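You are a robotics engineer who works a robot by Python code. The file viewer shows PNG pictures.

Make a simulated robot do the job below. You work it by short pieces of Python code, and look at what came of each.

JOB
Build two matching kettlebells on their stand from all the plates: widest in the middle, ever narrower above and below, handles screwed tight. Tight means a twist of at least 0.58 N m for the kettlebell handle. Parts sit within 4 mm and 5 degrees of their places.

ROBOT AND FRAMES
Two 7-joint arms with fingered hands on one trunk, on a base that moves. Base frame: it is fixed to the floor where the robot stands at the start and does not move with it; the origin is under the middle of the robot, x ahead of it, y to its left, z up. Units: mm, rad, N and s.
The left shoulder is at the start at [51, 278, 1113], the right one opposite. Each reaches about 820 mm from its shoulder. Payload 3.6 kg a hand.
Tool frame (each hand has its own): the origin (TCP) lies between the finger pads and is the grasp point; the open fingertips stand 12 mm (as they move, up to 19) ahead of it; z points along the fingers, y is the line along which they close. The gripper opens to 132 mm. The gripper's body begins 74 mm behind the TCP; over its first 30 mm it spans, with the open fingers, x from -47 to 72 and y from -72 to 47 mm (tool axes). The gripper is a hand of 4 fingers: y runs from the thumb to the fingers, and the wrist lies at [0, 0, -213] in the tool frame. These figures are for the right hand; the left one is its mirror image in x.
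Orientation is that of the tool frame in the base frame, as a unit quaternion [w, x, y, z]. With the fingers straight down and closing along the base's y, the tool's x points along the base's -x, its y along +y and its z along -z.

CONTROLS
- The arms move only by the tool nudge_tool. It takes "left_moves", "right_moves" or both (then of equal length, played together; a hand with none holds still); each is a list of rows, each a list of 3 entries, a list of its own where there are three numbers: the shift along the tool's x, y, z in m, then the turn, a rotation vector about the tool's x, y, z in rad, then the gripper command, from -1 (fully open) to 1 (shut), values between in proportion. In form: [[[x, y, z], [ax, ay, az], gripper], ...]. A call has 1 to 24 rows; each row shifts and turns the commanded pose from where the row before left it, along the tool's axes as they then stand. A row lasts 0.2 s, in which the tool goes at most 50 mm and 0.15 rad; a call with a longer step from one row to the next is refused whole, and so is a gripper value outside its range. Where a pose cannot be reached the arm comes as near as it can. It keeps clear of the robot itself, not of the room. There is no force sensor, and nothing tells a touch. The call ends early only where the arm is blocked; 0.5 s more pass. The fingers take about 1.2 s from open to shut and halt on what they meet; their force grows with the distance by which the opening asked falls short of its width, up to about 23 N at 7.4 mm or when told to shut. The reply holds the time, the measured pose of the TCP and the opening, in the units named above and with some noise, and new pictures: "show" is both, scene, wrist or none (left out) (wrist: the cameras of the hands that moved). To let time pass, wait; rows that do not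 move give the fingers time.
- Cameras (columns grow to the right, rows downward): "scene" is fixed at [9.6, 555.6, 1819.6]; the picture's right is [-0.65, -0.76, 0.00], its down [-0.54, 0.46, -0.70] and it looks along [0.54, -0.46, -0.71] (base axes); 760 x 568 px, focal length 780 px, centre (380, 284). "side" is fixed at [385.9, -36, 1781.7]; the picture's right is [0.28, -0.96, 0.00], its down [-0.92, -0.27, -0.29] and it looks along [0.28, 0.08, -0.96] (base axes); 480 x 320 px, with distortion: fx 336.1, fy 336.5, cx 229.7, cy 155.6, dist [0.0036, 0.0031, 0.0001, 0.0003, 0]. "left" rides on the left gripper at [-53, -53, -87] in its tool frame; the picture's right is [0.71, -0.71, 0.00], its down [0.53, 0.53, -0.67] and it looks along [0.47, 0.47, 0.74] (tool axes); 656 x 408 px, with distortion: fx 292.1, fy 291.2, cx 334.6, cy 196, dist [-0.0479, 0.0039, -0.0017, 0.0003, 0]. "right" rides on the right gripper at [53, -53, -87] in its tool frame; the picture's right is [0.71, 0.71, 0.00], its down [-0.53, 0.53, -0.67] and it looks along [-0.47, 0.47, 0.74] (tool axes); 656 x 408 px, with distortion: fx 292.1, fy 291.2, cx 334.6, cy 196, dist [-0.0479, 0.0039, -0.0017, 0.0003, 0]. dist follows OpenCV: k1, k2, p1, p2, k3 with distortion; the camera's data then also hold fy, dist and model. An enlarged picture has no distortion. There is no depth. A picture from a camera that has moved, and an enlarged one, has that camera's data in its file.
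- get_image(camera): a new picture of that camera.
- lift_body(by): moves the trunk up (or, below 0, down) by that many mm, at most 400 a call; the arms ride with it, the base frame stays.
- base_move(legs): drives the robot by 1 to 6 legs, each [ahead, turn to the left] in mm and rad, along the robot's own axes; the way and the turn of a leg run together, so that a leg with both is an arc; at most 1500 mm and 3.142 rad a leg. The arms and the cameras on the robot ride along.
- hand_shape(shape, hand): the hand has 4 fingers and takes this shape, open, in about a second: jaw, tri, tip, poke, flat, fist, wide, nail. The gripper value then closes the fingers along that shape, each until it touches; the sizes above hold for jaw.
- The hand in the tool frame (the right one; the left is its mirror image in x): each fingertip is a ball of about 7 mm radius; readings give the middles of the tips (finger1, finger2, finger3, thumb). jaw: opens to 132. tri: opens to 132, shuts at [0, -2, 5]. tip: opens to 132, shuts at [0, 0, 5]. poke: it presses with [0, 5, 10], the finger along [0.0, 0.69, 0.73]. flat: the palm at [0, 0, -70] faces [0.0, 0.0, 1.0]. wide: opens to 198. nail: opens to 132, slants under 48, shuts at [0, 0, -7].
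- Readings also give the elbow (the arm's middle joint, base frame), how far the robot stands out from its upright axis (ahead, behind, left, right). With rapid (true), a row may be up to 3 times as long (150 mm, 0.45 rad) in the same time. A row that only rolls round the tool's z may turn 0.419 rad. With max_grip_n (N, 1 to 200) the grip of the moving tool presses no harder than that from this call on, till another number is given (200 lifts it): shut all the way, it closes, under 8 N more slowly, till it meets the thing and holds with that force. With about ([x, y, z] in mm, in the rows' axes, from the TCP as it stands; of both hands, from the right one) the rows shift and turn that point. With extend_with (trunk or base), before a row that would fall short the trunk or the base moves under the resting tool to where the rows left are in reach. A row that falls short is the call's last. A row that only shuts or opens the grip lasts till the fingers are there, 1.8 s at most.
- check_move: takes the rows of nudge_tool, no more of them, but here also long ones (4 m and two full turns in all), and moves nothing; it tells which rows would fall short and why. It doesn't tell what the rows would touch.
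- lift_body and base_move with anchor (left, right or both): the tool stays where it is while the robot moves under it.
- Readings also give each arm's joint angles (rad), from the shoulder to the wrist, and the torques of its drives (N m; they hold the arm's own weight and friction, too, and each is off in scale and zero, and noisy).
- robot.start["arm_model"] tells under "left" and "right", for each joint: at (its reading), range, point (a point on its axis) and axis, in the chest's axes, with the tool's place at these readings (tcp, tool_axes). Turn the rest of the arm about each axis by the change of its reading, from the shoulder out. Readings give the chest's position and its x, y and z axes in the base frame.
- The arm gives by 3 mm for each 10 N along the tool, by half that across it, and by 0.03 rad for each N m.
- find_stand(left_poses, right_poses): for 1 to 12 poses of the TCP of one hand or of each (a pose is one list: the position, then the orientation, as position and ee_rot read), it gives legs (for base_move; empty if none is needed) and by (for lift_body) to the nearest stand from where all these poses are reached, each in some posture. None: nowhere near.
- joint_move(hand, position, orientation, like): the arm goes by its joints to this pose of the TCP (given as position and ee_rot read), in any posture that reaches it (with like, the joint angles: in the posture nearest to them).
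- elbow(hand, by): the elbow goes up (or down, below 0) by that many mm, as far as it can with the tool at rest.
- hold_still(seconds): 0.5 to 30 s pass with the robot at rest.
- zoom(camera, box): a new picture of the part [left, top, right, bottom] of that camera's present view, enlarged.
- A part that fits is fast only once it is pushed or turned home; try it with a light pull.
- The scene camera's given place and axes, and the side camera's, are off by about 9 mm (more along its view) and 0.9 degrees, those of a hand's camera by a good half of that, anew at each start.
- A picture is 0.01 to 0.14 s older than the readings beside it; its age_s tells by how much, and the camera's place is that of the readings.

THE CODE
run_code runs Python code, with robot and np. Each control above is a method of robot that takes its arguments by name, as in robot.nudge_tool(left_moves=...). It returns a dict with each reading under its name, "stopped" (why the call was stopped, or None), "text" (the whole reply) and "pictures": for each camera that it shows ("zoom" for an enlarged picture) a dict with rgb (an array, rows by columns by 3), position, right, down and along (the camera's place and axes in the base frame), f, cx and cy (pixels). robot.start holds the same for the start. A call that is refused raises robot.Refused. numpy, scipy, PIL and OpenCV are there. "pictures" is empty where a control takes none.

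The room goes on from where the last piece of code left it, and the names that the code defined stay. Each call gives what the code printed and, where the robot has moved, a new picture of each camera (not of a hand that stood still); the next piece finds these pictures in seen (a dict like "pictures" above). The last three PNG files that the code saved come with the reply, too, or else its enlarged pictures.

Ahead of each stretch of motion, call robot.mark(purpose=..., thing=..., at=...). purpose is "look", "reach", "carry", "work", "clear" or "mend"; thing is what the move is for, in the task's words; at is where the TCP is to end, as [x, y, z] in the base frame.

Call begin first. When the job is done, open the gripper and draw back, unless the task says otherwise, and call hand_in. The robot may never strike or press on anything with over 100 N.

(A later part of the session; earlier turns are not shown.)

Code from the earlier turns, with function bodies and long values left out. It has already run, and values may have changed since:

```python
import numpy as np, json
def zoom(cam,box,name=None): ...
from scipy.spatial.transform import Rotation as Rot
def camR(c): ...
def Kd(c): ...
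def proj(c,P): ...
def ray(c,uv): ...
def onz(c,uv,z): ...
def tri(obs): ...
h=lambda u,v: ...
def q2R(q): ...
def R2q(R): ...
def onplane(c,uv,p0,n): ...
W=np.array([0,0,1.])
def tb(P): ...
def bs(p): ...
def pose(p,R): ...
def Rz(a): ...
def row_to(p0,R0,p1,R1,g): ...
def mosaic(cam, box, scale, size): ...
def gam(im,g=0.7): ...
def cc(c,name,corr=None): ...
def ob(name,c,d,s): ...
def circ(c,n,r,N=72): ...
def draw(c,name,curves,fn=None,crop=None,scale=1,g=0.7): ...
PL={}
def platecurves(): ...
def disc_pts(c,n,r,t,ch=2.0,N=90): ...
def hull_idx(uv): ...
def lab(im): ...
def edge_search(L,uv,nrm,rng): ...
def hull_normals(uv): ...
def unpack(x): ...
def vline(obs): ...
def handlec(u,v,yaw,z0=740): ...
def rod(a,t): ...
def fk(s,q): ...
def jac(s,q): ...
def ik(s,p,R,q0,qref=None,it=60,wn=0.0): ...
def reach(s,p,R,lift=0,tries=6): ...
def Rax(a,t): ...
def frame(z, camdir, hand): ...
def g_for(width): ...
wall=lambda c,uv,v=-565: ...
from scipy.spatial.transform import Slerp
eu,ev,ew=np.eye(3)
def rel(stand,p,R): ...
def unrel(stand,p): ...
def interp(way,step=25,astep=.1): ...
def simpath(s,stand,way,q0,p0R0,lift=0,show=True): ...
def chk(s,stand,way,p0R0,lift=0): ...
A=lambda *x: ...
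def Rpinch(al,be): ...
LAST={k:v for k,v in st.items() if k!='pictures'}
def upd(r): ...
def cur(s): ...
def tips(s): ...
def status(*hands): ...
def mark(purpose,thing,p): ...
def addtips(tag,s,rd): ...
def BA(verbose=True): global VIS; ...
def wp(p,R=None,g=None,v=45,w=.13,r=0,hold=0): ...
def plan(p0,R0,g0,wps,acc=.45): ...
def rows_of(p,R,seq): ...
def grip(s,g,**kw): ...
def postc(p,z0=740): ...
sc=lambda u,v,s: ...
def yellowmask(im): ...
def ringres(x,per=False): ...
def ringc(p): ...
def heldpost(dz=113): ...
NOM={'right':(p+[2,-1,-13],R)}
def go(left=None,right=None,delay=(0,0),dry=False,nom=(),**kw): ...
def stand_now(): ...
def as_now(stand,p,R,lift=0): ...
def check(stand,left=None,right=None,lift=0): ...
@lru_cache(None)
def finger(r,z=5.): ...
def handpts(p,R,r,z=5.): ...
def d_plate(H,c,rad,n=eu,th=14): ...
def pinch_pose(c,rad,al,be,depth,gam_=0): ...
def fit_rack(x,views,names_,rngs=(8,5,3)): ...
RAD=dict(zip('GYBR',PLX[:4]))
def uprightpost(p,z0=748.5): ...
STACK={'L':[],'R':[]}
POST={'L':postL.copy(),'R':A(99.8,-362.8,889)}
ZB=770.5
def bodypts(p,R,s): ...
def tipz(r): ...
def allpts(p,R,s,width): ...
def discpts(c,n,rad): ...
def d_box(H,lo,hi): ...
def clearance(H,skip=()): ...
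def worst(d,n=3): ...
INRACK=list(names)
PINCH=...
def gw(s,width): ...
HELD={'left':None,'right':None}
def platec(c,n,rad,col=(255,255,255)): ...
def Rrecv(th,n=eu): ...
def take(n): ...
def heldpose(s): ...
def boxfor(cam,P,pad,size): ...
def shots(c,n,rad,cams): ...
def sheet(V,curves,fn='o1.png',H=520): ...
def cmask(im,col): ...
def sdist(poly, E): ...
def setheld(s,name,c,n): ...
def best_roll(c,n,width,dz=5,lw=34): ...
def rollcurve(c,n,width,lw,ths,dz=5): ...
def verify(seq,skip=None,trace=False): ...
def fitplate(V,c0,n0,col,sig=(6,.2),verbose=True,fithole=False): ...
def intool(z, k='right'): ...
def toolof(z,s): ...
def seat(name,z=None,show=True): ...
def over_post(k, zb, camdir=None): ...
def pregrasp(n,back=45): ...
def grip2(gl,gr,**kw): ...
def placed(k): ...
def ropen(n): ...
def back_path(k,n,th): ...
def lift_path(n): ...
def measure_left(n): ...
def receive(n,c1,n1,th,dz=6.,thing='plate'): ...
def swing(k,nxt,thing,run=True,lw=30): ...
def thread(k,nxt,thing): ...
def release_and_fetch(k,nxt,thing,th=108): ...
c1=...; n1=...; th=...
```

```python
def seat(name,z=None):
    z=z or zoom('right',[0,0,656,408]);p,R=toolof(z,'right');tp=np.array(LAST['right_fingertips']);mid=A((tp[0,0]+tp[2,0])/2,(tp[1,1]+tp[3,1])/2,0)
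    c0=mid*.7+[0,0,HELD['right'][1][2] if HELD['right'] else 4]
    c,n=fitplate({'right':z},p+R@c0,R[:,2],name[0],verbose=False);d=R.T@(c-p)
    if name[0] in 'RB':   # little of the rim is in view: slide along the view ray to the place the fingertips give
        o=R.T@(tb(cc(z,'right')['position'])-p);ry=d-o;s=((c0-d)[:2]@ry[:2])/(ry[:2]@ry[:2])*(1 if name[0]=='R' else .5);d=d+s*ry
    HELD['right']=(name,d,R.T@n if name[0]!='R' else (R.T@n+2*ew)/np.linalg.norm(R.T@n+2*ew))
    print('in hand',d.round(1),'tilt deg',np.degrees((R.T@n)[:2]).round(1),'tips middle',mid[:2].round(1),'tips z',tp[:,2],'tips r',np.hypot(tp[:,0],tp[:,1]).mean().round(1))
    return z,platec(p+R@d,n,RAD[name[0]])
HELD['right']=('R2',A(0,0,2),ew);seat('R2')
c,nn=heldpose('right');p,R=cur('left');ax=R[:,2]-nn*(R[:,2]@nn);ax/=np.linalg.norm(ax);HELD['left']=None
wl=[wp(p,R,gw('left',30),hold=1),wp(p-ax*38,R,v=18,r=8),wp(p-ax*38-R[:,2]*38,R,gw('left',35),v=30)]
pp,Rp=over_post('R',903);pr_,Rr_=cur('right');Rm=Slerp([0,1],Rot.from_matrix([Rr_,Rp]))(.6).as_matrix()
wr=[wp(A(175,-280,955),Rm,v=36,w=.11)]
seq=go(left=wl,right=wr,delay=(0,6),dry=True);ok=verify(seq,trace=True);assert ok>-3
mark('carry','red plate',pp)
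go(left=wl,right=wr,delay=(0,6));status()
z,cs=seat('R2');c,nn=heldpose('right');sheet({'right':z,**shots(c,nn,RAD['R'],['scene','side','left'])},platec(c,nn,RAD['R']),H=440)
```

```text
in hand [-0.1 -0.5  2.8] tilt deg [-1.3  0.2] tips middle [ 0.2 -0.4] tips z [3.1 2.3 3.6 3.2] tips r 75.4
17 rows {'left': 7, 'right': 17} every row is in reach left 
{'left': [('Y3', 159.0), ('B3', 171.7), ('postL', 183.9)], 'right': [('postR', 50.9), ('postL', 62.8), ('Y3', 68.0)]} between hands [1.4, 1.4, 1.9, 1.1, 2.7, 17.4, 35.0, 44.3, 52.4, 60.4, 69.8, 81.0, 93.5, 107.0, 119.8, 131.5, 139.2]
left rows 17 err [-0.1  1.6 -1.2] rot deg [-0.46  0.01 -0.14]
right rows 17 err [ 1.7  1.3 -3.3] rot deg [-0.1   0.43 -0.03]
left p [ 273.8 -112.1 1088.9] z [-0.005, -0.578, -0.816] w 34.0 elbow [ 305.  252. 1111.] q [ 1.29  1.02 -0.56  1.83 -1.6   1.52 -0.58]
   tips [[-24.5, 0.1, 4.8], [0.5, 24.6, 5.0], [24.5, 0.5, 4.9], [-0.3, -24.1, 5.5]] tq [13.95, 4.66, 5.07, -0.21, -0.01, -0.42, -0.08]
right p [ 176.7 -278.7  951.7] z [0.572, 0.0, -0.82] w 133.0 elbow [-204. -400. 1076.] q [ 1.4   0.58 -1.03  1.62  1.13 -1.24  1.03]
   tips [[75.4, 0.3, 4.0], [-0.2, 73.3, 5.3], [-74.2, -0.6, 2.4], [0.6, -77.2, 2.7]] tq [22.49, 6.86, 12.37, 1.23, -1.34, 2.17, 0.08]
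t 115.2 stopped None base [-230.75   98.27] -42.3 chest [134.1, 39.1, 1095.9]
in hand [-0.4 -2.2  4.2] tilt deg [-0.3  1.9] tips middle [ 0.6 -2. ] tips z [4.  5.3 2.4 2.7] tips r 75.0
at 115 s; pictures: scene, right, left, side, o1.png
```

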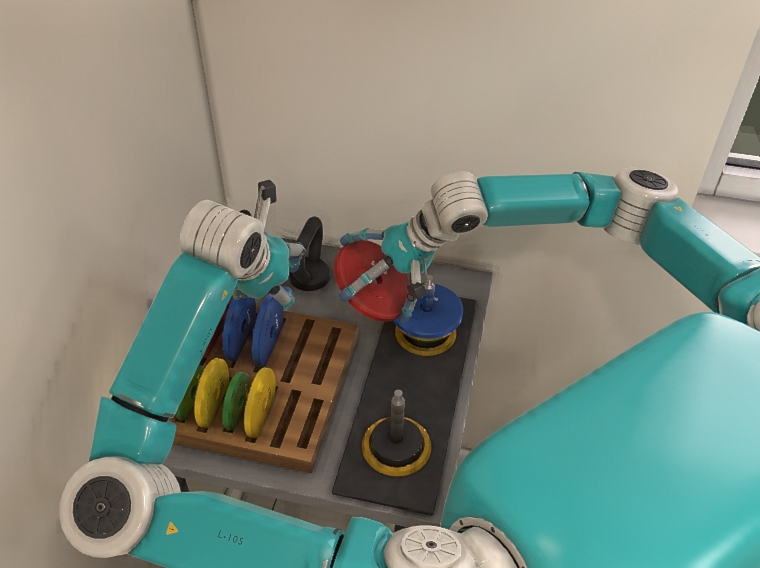

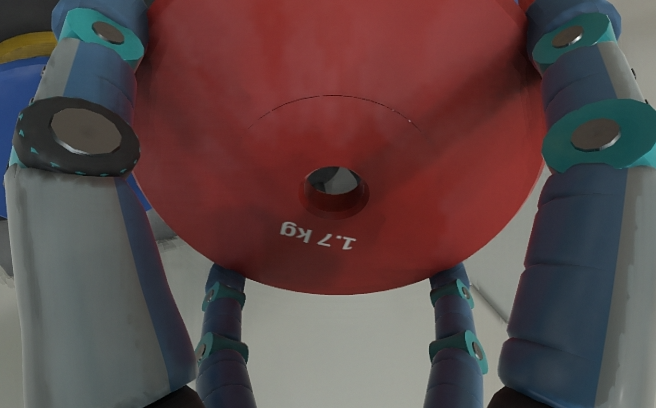

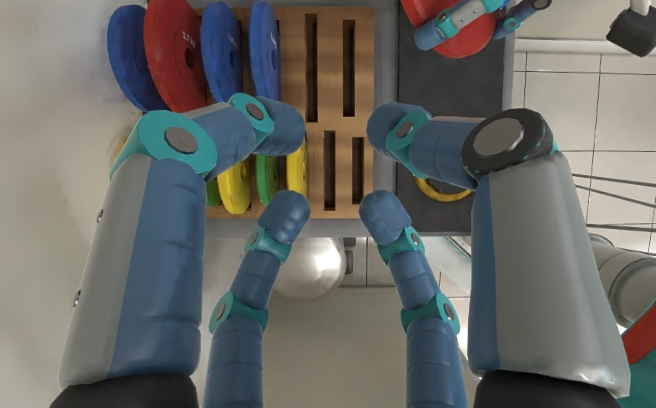

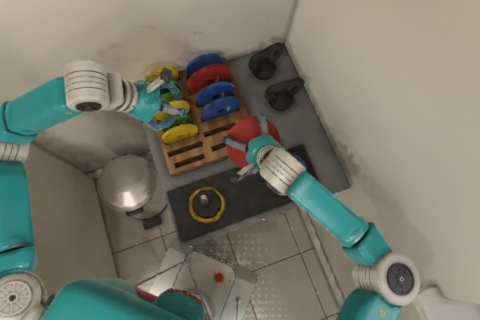

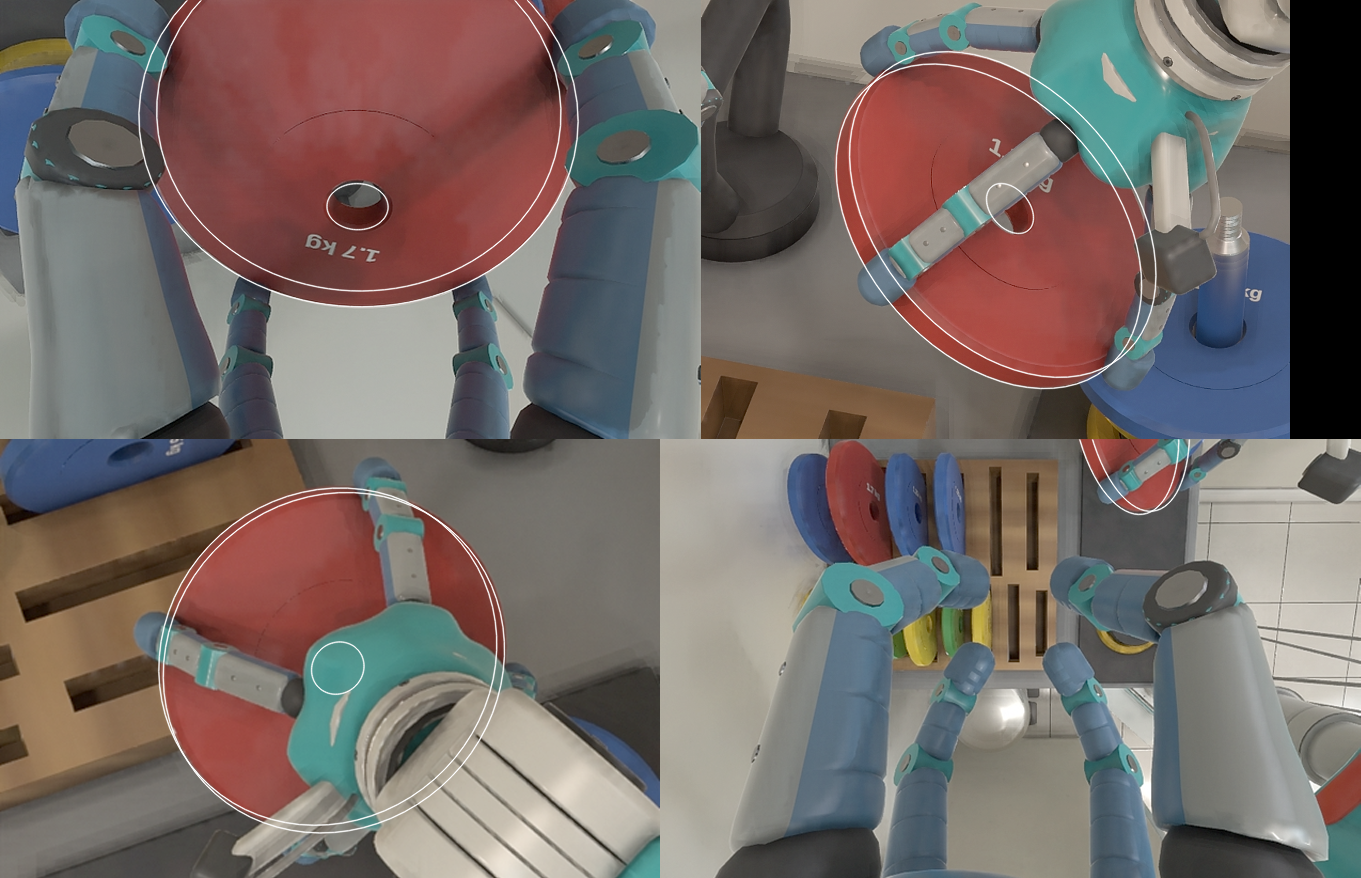

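```python
pp,Rp=over_post('R',900)
wr=[wp(pp+[0,0,14],Rp,r=10,v=36,w=.11),wp(pp,v=14)]
pre,pg,Rg=pregrasp('B3');wl=[wp(pre-Rg[:,2]*50+[0,0,15],Rg,r=40,v=38),wp(pre,v=30)]
seq=go(left=wl,right=wr,dry=True);ok=verify(seq);assert ok>3;print(worst(clearance(allpts(pg,Rg,'left',35))))
go(left=wl,right=wr);status()
def look_over(k,n,nxt):
    z,cs=seat(n);c,nn=heldpose('right');print('plate',c,nn)
    V={'right':z,**shots(c,nn,RAD[n[0]],['scene','left'])}
    sheet(V,platec(c,nn,RAD[n[0]])+[(x,(0,255,255)) for x in uprightpost(POST[k])]+(platec(PL[nxt],eu,RAD[nxt[0]]) if nxt else []),H=440)
look_over('R','R2','B3')
```

```text
9 rows {'left': 9, 'right': 9} every row is in reach left 
{'left': [('B3', 10.5), ('B4', 23.7), ('Y3', 47.3)], 'right': [('postR', 22.0), ('stackR', 87.5), ('postL', 111.8)]} between hands (138.2, 1)
[('B3', 3.3), ('B4', 5.4), ('Y3', 39.5)]
left rows 9 err [ 2.2 -0.4 -0.6] rot deg [-0.09  0.23  0.16]
right rows 9 err [-1.3 -1.4 -1.8] rot deg [ 0.31 -0.35 -0.18]
left p [ 359.8 -215.   883.7] z [-0.002, -0.575, -0.818] w 34.0 elbow [ 284.  184. 1022.] q [ 1.13  0.7  -0.79  1.28 -1.84  1.15 -0.97]
   tips [[-24.5, 0.1, 4.8], [0.5, 24.6, 5.0], [24.5, 0.5, 4.9], [-0.3, -24.1, 5.5]] tq [17.16, 4.77, 4.93, 2.01, 0.09, -0.51, -0.04]
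right p [ 101.2 -364.6  909.4] z [-0.003, 0.012, -1.0] w 132.6 elbow [-189. -392. 1100.] q [ 1.48  0.55 -1.11  1.19  1.48 -1.68  0.62]
   tips [[75.4, 0.3, 4.0], [0.1, 72.7, 3.2], [-75.6, 0.0, 4.9], [0.1, -75.9, 2.7]] tq [23.37, 8.11, 8.81, 0.76, -0.08, 0.23, 0.08]
t 117.4 stopped None base [-230.75   98.27] -42.3 chest [134.3, 38.7, 1095.9]
in hand [-0.7 -1.7  5.6] tilt deg [-0.3  2.1] tips middle [-0.1 -1.6] tips z [4.  3.2 4.9 2.7] tips r 74.9
plate [  99.28 -364.43  903.83] [ 0.01  0.   -1.  ]
at 117 s; pictures: scene, right, left, side, o1.png
```

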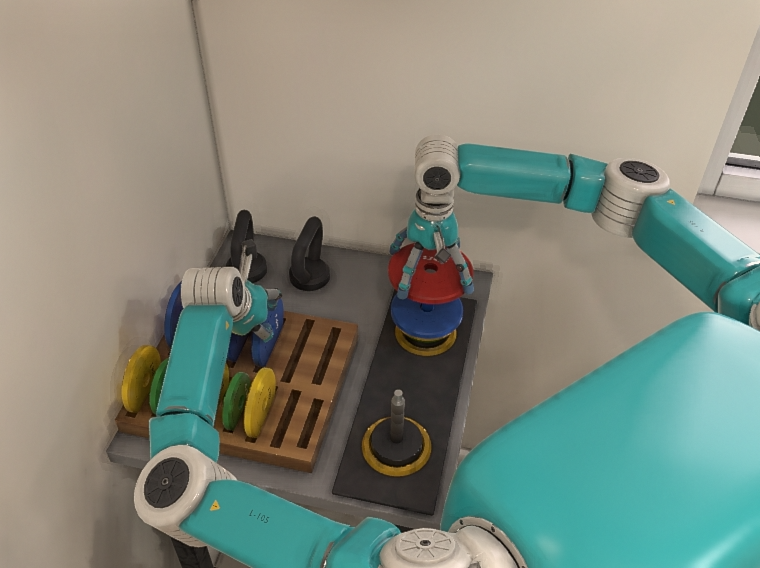

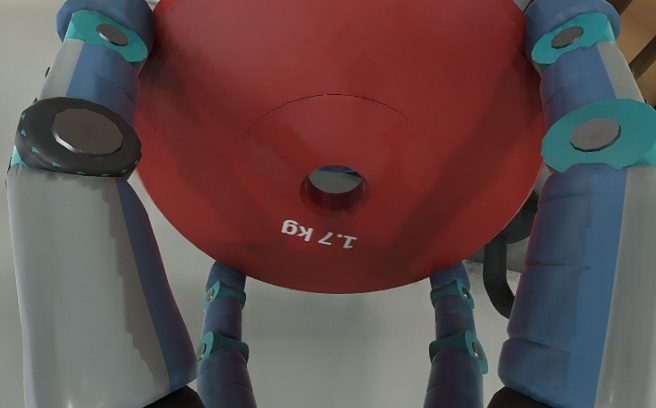

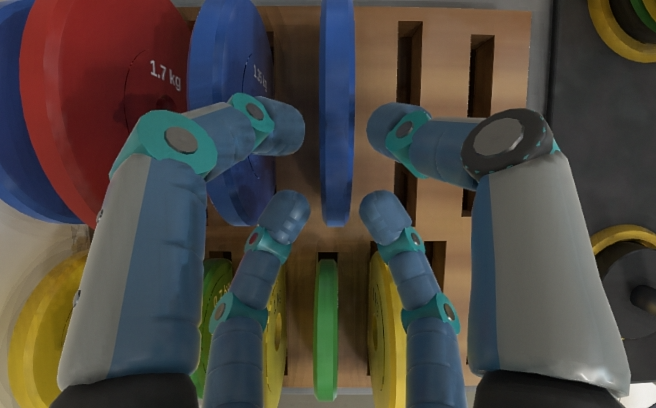

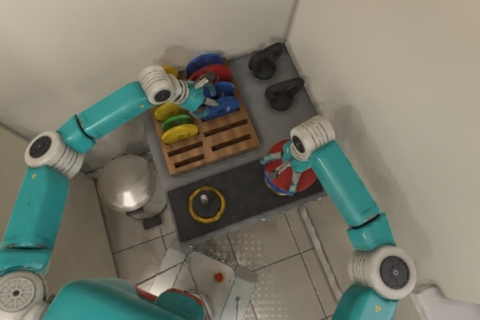

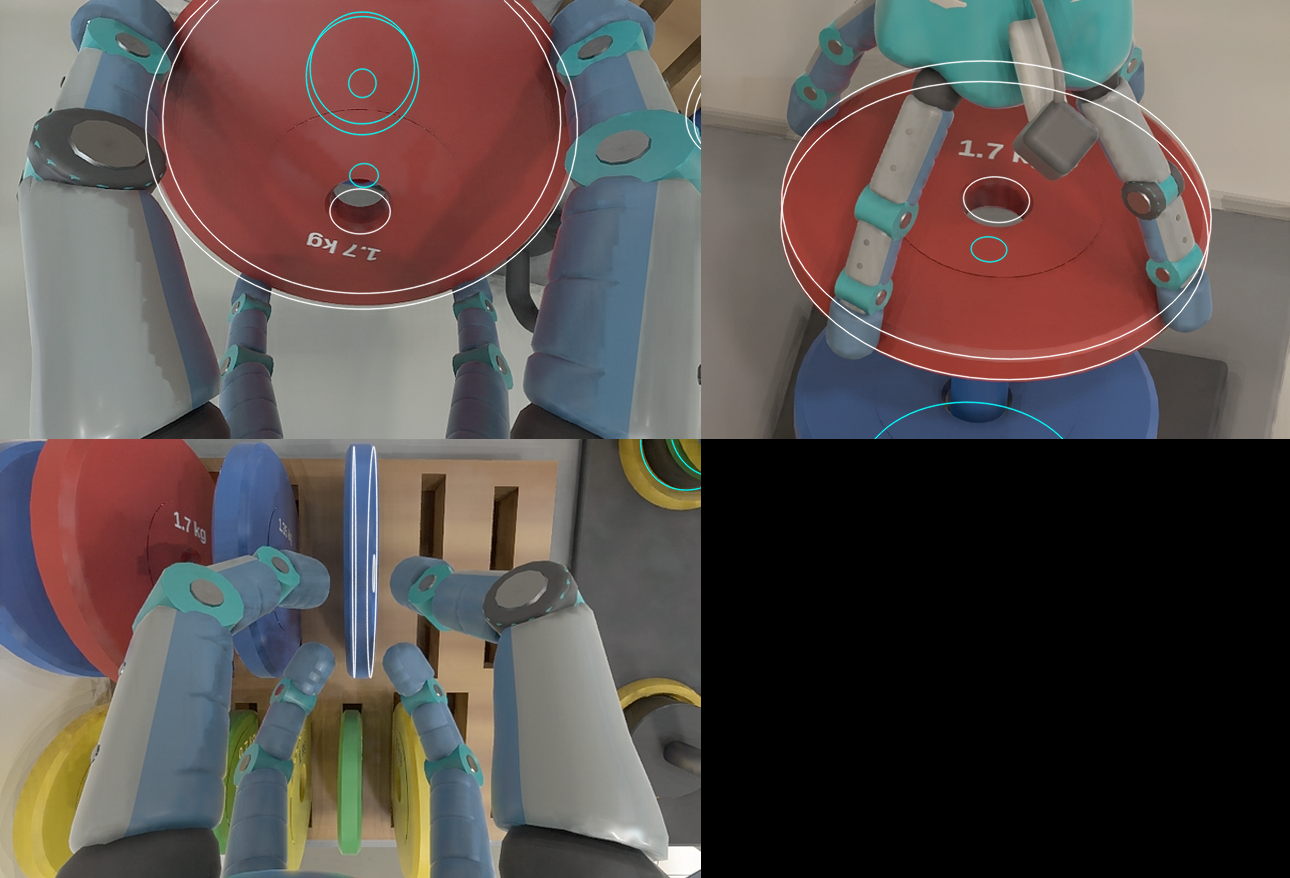

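```python
if thread('R','B3','red plate'): c1,n1,th=release_and_fetch('R','B3',('red plate','blue plate'))
```

```text
shift [1.49 0.61 0.  ] TCP to 824.5678286292493 left to slide -0.5
7 rows {'left': 4, 'right': 7} every row is in reach left 
{'left': [('B3', 3.1), ('B4', 5.4), ('Y3', 39.5)], 'right': [('table', 63.7), ('rack', 66.4), ('rightwall', 122.9)]} between hands (174.6, 3)
left rows 7 err [-2.6  0.4 -0.3] rot deg [ 0.17 -0.17  0.17]
right rows 7 err [0.7 1.1 4.9] rot deg [-0.16  0.3  -0.17]
left p [ 355.1 -240.   847.2] z [0.004, -0.571, -0.821] w 34.0 elbow [ 267.  160. 1008.] q [ 1.14  0.6  -0.83  1.14 -1.88  1.07 -1.02]
   tips [[-24.5, 0.1, 4.8], [0.5, 24.6, 5.0], [24.5, 0.5, 4.9], [-0.3, -24.1, 5.5]] tq [17.01, 3.97, 4.7, 1.68, 0.16, -0.48, -0.12]
right p [ 103.4 -362.9  829.6] z [-0.016, 0.004, -1.0] w 132.7 elbow [-182. -380. 1057.] q [ 1.38  0.48 -1.19  1.13  1.4  -1.55  0.59]
   tips [[75.4, 0.3, 4.0], [0.1, 72.7, 3.2], [-75.6, 0.0, 4.9], [0.1, -75.9, 2.7]] tq [19.26, 4.92, 5.63, 0.84, 0.31, 0.18, 0.03]
t 119.1 stopped None base [-230.75   98.27] -42.3 chest [134.8, 36.8, 1095.4]
in hand [-0.2 -1.2  1.1] tilt deg [ 1.1 -0.9] tips middle [-0.1 -1.6] tips z [4.  3.2 4.9 2.7] tips r 74.9
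threaded False
at 119 s; pictures: scene, right, left, side, o2.png
```

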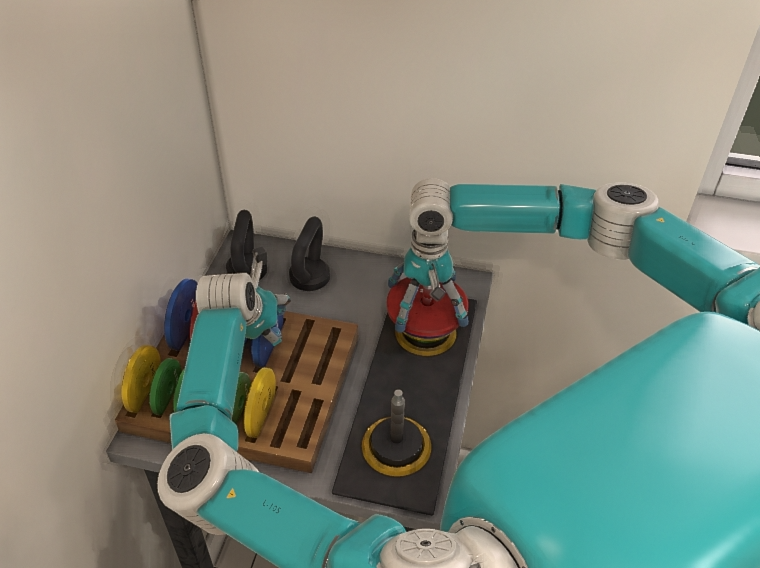

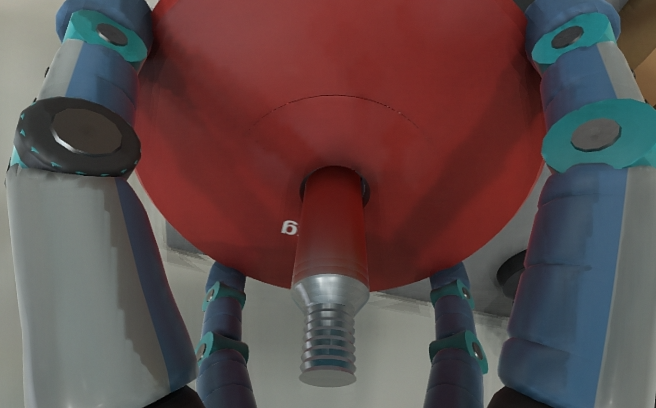

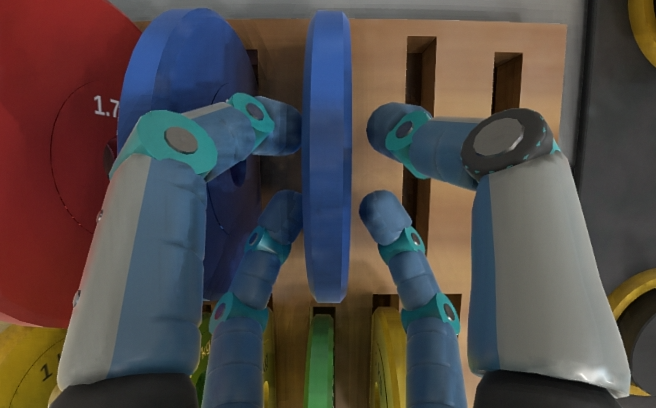

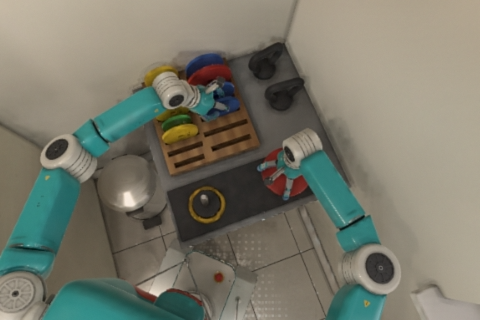

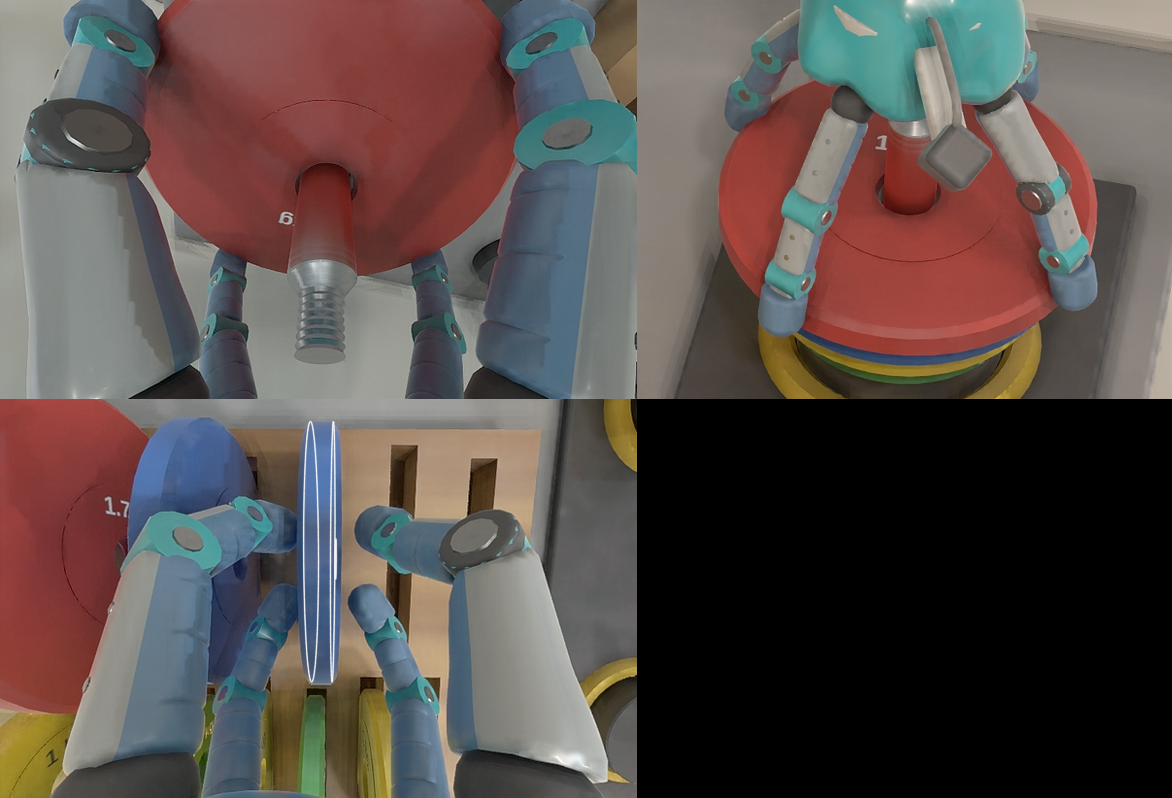

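```python
c1,n1,th=release_and_fetch('R','B3',('red plate','blue plate'))
def stackc(k,zb=None):
    zb=ZB if zb is None else zb;cs=[]
    for i,n in enumerate(STACK[k]): cs+=[(circ(bs([POST[k][0],POST[k][1],zb+14*i+z]),W,RAD[n[0]]),(255,255,255)) for z in(2.2,11.8)]
    return cs+[(x,(0,255,255)) for x in uprightpost(POST[k])]
z2=zoom('scene',[380,265,480,365]);draw(z2,'scene',stackc('R'),'o2.png',scale=1.5);
```

```text
left tips [[-16.7, 0.8, 4.8], [0.1, 18.4, 4.5], [13.8, 0.6, 3.5], [-0.5, -12.7, 4.2]]
17 rows {'left': 13, 'right': 17} every row is in reach left 
{'left': [('B4', 11.8), ('G4', 33.5), ('Y3', 35.8)], 'right': [('postR', 20.3), ('postL', 47.2), ('table', 79.2)]} between hands (29.7, 15)
left rows 17 err [0.7 0.7 1.2] rot deg [ 0.14  0.13 -0.16]
right rows 17 err [ 0.1  0.1 -0.3] rot deg [ 0.13 -0.06  0.11]
left p [ 269.4 -156.3 1020.9] z [0.003, -0.569, -0.822] w 18.7 elbow [ 299.  227. 1076.] q [ 1.22  0.9  -0.67  1.8  -1.77  1.43 -0.56]
   tips [[-15.8, 0.3, 4.8], [0.1, 18.4, 4.5], [13.8, 0.6, 3.5], [0.3, -13.3, 4.5]] tq [21.61, 5.29, 10.61, 1.08, -0.39, -2.15, -0.09]
right p [ 202.1 -164.9  974.7] z [1.0, 0.002, 0.001] w 141.2 elbow [-237. -330.  899.] q [ 0.85  0.31 -0.99  1.91 -0.3  -0.77  1.54]
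   tips [[77.6, 0.4, 2.3], [0.4, 77.9, 2.5], [-78.5, -0.4, 1.5], [0.1, -77.7, 2.3]] tq [10.31, 1.25, 3.95, 2.65, -0.56, 0.62, 0.04]
t 124.5 stopped None base [-230.75   98.27] -42.3 chest [134.9, 37.1, 1095.6]
fit [ 270.4 -162.2  981. ] [1.0, -0.012, 0.017] shift [-0.2  2.1  3.9] [] {'left': (171, 662, 0), 'right': (286, 606, 112), 'scene': (150, 263, 0), 'side': (252, 448, 0)}
left tips along normal [11.14 12.26 -9.95 -9.89] from rim [21.54 32.05 30.36 22.18]
roll 108 2.7
at 124 s; pictures: scene, right, left, side, o1.png, o2.png
```

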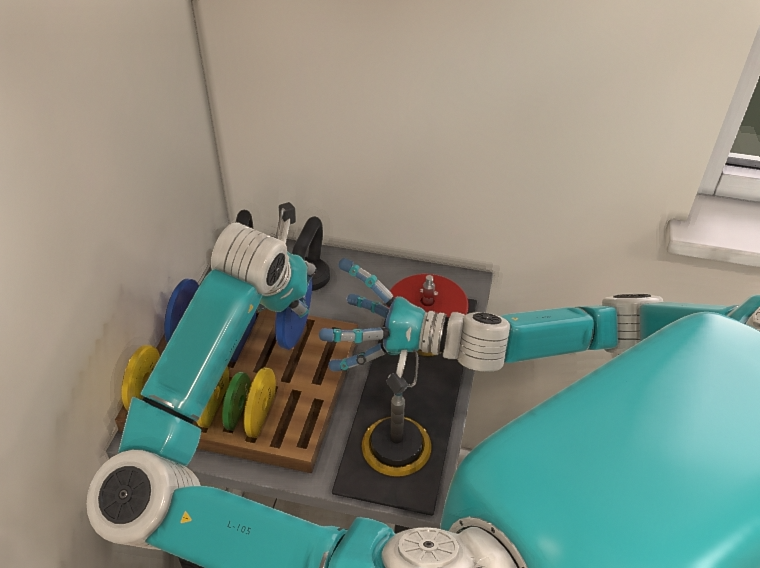

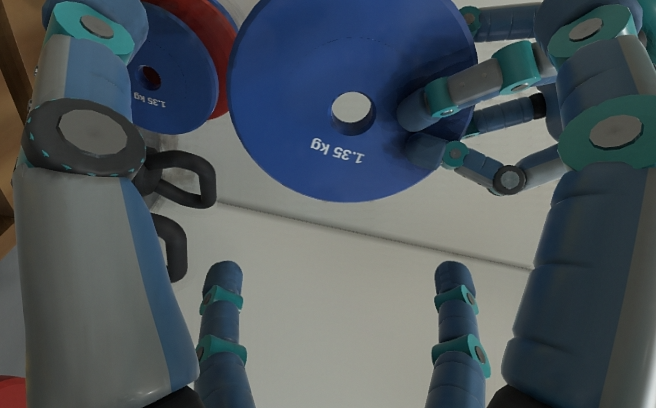

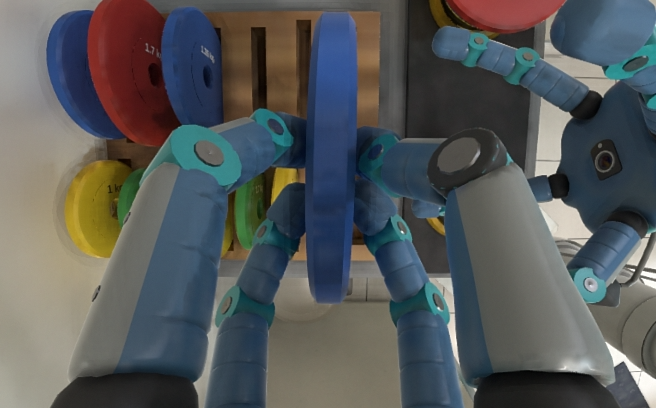

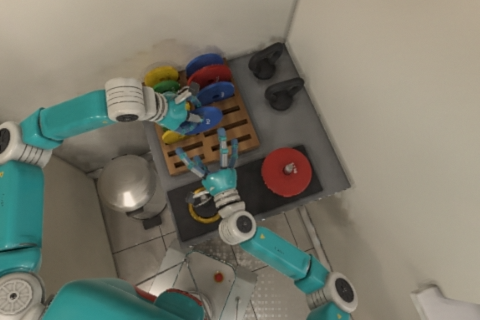

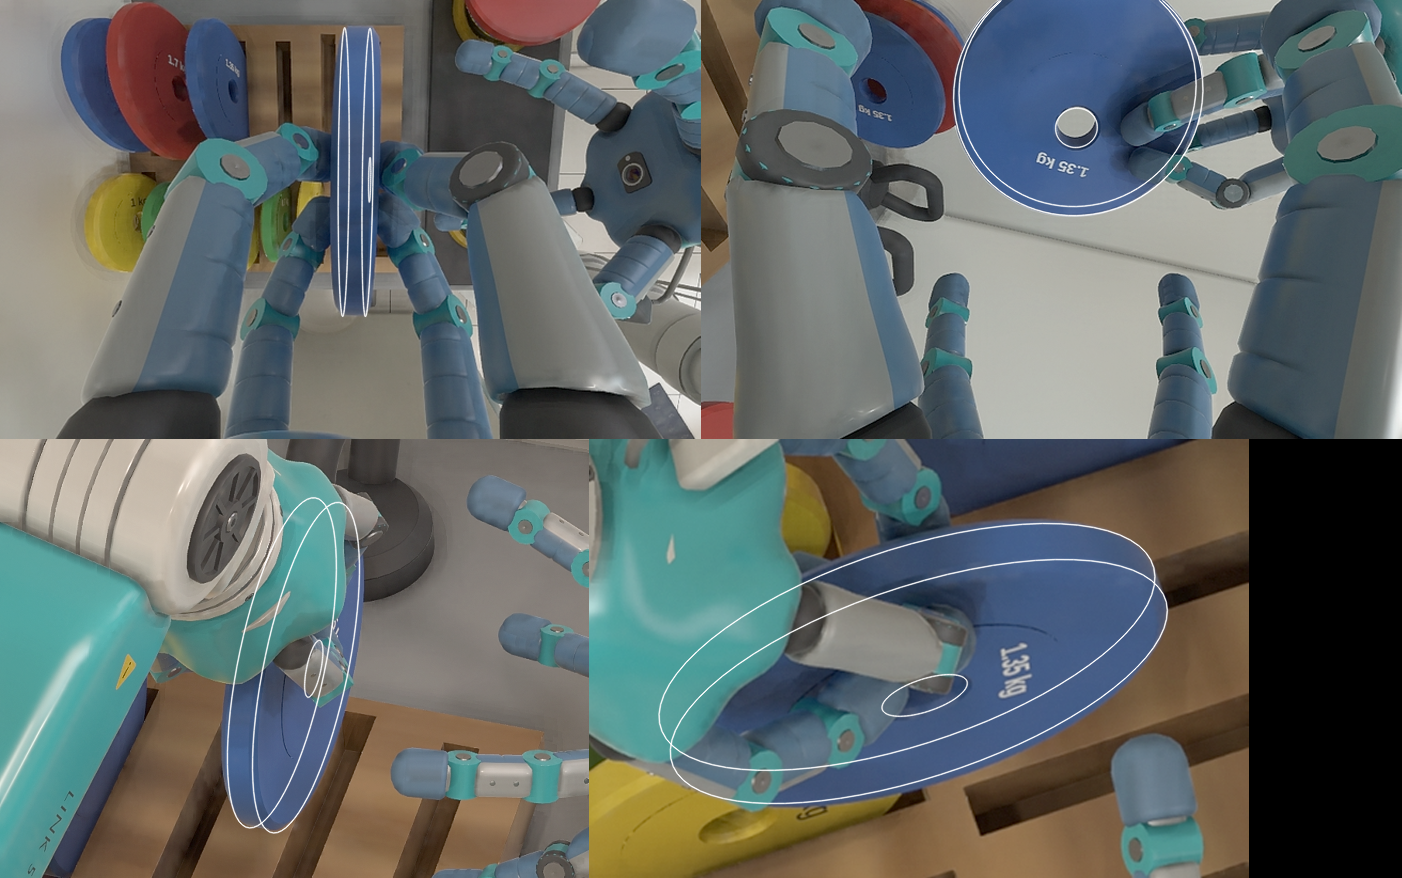

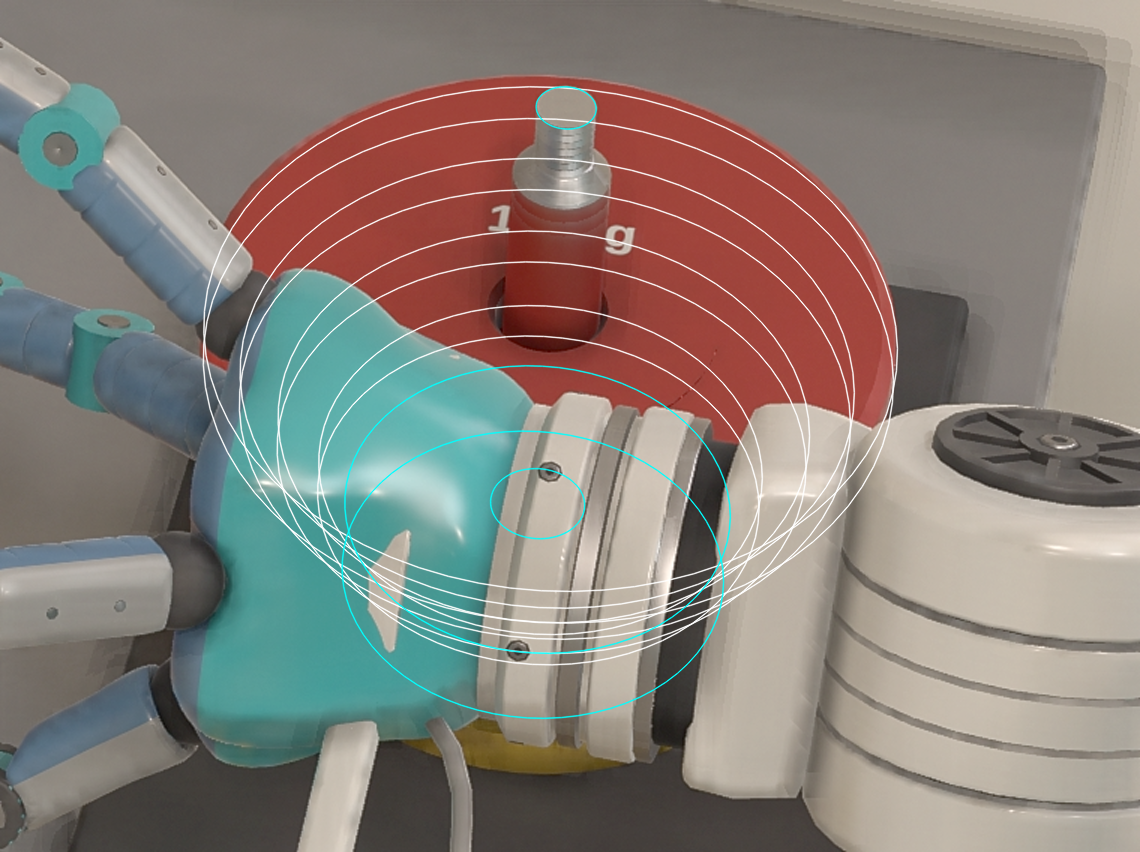

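```python
ZB=771.5;PT=14.45
def stackc(k):
    cs=[]
    for i,n in enumerate(STACK[k]): cs+=[(circ(bs([POST[k][0],POST[k][1],ZB+PT*i+z]),W,RAD[n[0]]),(255,255,255)) for z in(2.4,12)]
    return cs+[(x,(0,255,255)) for x in uprightpost(POST[k])]
def thread(k,nxt,thing):
    n=HELD['right'][0];p,R=cur('right');pt=toolof(robot.get_image(camera='right')['pictures']['right'],'right')[0];pm=(p+pt)/2
    c=pm+R@HELD['right'][1];d=np.r_[POST[k][:2]-c[:2],0];zoff=p[2]-pm[2]
    dz=(pm-c)[2];wider_below=len(STACK[k])>=4
    zseat=ZB+PT*len(STACK[k])+7.2+dz;zt=max(821.5,zseat-.5,ZB+PT*len(STACK[k])+12 if wider_below else 0);print('shift',d,'TCP to',zt,'left to slide',zt-zseat)
    _,Rp=over_post(k,897);q=(p+d)[:2]
    wr=[wp(np.r_[q,p[2]-4],Rp,v=7,r=2),wp(np.r_[q,max(872,zt+zoff+7)],v=13,r=2),wp(np.r_[q,zt+zoff+5],v=22,r=2),wp(np.r_[q,zt+zoff],v=6)]
    wl=None
    if nxt:
        pre,pg,Rg=pregrasp(nxt);pl,Rl=cur('left');ptl=toolof(robot.get_image(camera='left')['pictures']['left'],'left')[0]
        NOM['left']=((pl+ptl)/2,Rl);wl=[wp(pre+(pg-pre)*.25,Rg,v=12,r=3),wp(pg,Rg,v=14)]
    seq=go(left=wl,right=wr,nom=['left'],dry=True);ok=verify(seq,{'right':['post'+k,'stack'+k]});assert ok>0
    mark('carry',thing,[POST[k][0],POST[k][1],zt])
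    go(left=wl,right=wr,nom=['left']);status()
    z=zoom('right',[0,0,656,408])
    good=abs(cur('right')[0][2]-zt-zoff)<5 and (not nxt or np.linalg.norm(cur('left')[0]-pg)<4)
    V={'right':z,**shots(*heldpose('right'),RAD[n[0]],['scene','left'])}
    sheet(V,(platec(PL[nxt],eu,RAD[nxt[0]]) if nxt else []),'o2.png',H=360);print('threaded',good);return good
def swing(k,nxt,thing,run=True,lw=30):
    n=HELD['right'][0];c,nn=heldpose('right');p,R=cur('left');ax=R[:,2]-nn*(R[:,2]@nn);ax/=np.linalg.norm(ax)
    held=HELD['left'];HELD['left']=None
    wl=[wp(p,R,gw('left',lw),hold=1),wp(p-ax*38,R,v=18,r=8)]
    pp,Rp=over_post(k,dict(G=897,Y=899,B=902,R=905)[n[0]]);pr_,Rr_=cur('right');Rm=Slerp([0,1],Rot.from_matrix([Rr_,Rp]))(.5).as_matrix()
    via=A(190,-260,964) if k=='R' else A(190,-150,972)
    wr=[wp(via,Rm,r=60,v=40,w=.125),wp(pp+[0,0,16],Rp,r=12,v=40,w=.125),wp(pp,v=15)]
    NR=len(plan(pr_,Rr_,1,wr))+6
    if nxt:
        pre,pg,Rg=pregrasp(nxt);top=p-ax*38-R[:,2]*38;mid=pre-Rg[:,2]*50+[0,0,15]
        wl+=[wp(top,R,gw('left',35),v=30),wp(mid,Rg,r=40,v=34),wp(pre,v=28)]
        wl[2]['hold']=max(0,NR-len(plan(p,R,1,wl)))
    else: wl+=[wp(p-ax*38-R[:,2]*30,R,v=30,r=20),wp(A(215,110,1040),R,v=38)]
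    seq=go(left=wl,right=wr,delay=(0,6),dry=True);ok=verify(seq,trace=True)
    if nxt: print('at the next pinch',worst(clearance(allpts(pg,Rg,'left',35))))
    if not run or ok<-3.5: HELD['left']=held;print('not run');return
    mark('carry',thing,pp)
    go(left=wl,right=wr,delay=(0,6));status();look_over(k,n,nxt)
PINCH.update(Y5=(30,0,22,12),Y3=(30,0,25,12),G6=(30,9,20,20),G7=(30,13,20,20),G4=(30,0,19,20),B4=(38,3,28,8),R5=(45,1,31,6),B6=(50,9,28,8),Y8=(30,19,25,12))
receive('B3',c1,n1,th,dz=5.,thing='blue plate')
```

```text
6 rows {'right': 6} every row is in reach right 
{'right': [('postL', 47.8), ('Y3', 67.3), ('G4', 108.5)]} between hands (6.4, 4)
right rows 6 err [ 0.5  0.1 -0.6] rot deg [-0.4   0.15 -0.03]
before closing: plate in hand [0.3 0.2 4.7] [-0.6 -1.1]
left p [ 269.3 -156.2 1020.8] z [0.003, -0.569, -0.822] w 18.0 elbow [ 299.  227. 1076.] q [ 1.22  0.9  -0.67  1.8  -1.77  1.43 -0.56]
   tips [[-15.8, 0.3, 4.8], [0.1, 18.4, 4.5], [13.8, 0.6, 3.5], [0.3, -13.3, 4.5]] tq [22.04, 5.75, 10.58, 1.09, -0.43, -2.09, -0.06]
right p [ 266.  -161.9  980.3] z [1.0, -0.013, 0.013] w 122.0 elbow [-194. -301.  916.] q [ 0.95  0.17 -0.96  1.63 -0.33 -0.67  1.58]
   tips [[68.1, -0.4, 5.8], [-0.1, 66.1, 5.3], [-65.6, -0.2, 6.3], [-0.3, -67.1, 6.3]] tq [12.01, 1.2, 3.76, 3.17, -0.45, 0.5, 0.11]
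t 127.9 stopped None base [-230.75   98.27] -42.3 chest [135.0, 37.1, 1095.2]
in hand [ 0.6 -0.1  3.8] tilt deg [ 0.  -0.3] tips middle [ 1.2 -0.5] tips z [5.8 5.3 6.3 6.3] tips r 66.7
at 128 s; pictures: scene, right, side, o1.png
```

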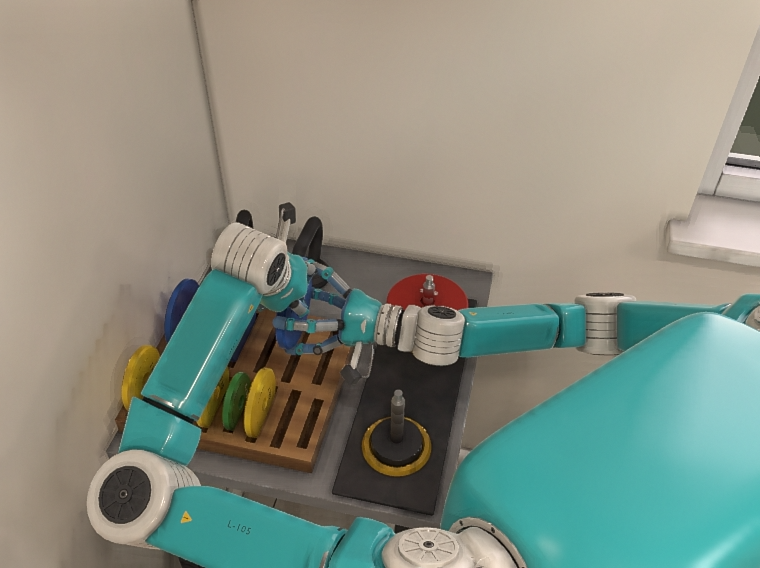

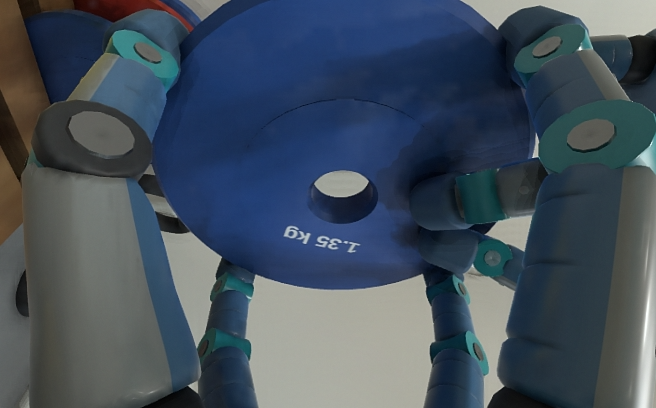

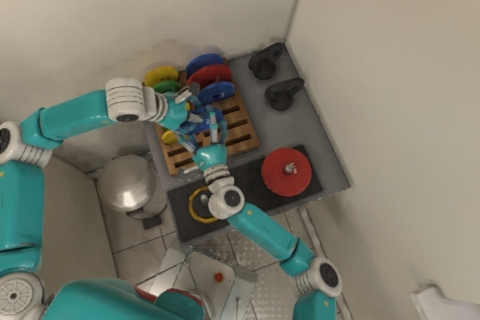

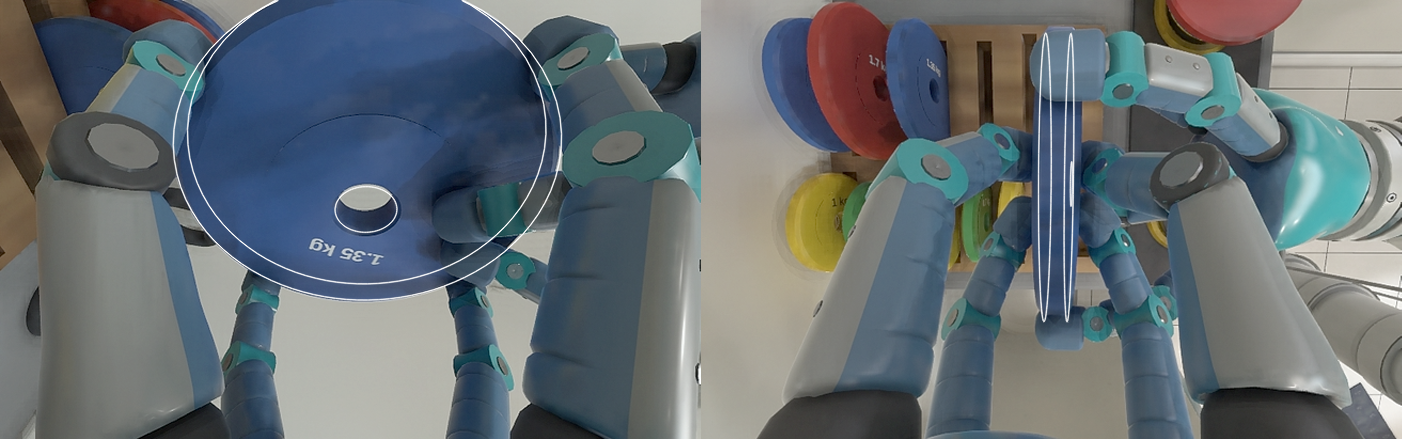

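```python
import inspect
print(PINCH); print(STACK, INRACK, HELD); status()
```

```text
{'G1': (30, 14, 18, 20), 'Y2': (30, 11, 24, 12), 'B1': (35, 3, 28, 8), 'R2': (35, 0, 30, 6), 'B3': (35, 0, 28, 8), 'Y5': (30, 0, 22, 12), 'G6': (30, 9, 20, 20), 'G7': (30, 13, 20, 20), 'Y3': (30, 0, 25, 12), 'B4': (38, 3, 28, 8), 'R5': (45, 1, 31, 6), 'B6': (50, 9, 28, 8), 'Y8': (30, 19, 25, 12), 'G4': (30, 0, 19, 20)}
{'L': [], 'R': ['G1', 'Y2', 'B1', 'R2']} ['Y3', 'G4', 'Y5', 'G6', 'G7', 'Y8', 'B4', 'R5', 'B6'] {'left': ('B3', array([12.02, 13.26, 36.14]), array([-0.72,  0.69, -0.  ])), 'right': ('B3', array([ 0.63, -0.11,  3.77]), array([ 0., -0.,  1.]))}
left p [ 269.3 -156.2 1020.8] z [0.003, -0.569, -0.822] w 18.0 elbow [ 299.  227. 1076.] q [ 1.22  0.9  -0.67  1.8  -1.77  1.43 -0.56]
   tips [[-15.8, 0.3, 4.8], [0.1, 18.4, 4.5], [13.8, 0.6, 3.5], [0.3, -13.3, 4.5]] tq [22.04, 5.75, 10.58, 1.09, -0.43, -2.09, -0.06]
right p [ 266.  -161.9  980.3] z [1.0, -0.013, 0.013] w 122.0 elbow [-194. -301.  916.] q [ 0.95  0.17 -0.96  1.63 -0.33 -0.67  1.58]
   tips [[68.1, -0.4, 5.8], [-0.1, 66.1, 5.3], [-65.6, -0.2, 6.3], [-0.3, -67.1, 6.3]] tq [12.01, 1.2, 3.76, 3.17, -0.45, 0.5, 0.11]
t 127.9 stopped None base [-230.75   98.27] -42.3 chest [135.0, 37.1, 1095.2]
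at 128 s; pictures: none, as the robot has not moved
```

```python
swing('R','Y5','blue plate')
```

```text
22 rows {'left': 22, 'right': 22} every row is in reach left 
{'left': [('Y5', 17.7), ('G6', 35.2), ('G4', 35.3)], 'right': [('postR', 26.0), ('postL', 57.4), ('stackR', 73.0)]} between hands [1.7, 1.7, 1.2, 1.3, 2.3, 16.7, 34.4, 43.8, 49.6, 58.5, 70.3, 84.1, 96.4, 110.0, 132.2, 162.4, 195.7, 233.1, 271.2, 300.8, 311.3, 308.8]
at the next pinch [('Y5', 3.3), ('G6', 3.6), ('G4', 3.7)]
left rows 22 err [-0.9 -1.6 -0.6] rot deg [-0.19  0.01 -0.25]
right rows 22 err [ 0.9 -1.3 -4.2] rot deg [ 0.34 -0.07  0.07]
left p [402.8 -75.4 875.3] z [-0.002, -0.503, -0.864] w 35.1 elbow [ 295.  297. 1022.] q [ 0.91  1.   -0.65  1.5  -1.72  1.24 -1.1 ]
   tips [[-24.1, -0.2, 4.9], [-0.1, 24.9, 4.8], [23.3, 1.1, 5.5], [-0.4, -24.0, 5.1]] tq [13.55, 7.07, 5.4, 1.69, 0.16, -0.42, -0.03]
right p [ 101.1 -364.5  908.6] z [0.005, 0.003, -1.0] w 121.7 elbow [-190. -389. 1110.] q [ 1.52  0.57 -1.19  1.2   1.53 -1.62  0.62]
   tips [[67.4, 0.6, 6.2], [-0.1, 66.1, 5.3], [-65.6, -0.2, 6.3], [-0.3, -67.1, 6.3]] tq [21.48, 7.15, 8.51, -0.11, -0.07, 0.19, 0.11]
t 133.4 stopped None base [-230.75   98.27] -42.3 chest [135.1, 36.7, 1095.4]
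in hand [ 0.4 -0.2  5.1] tilt deg [-0.4 -0.7] tips middle [ 0.9 -0.5] tips z [6.2 5.3 6.3 6.3] tips r 66.6
plate [ 101.03 -364.07  903.53] [-0.01  0.   -1.  ]
at 133 s; pictures: scene, right, left, side, o1.png
```

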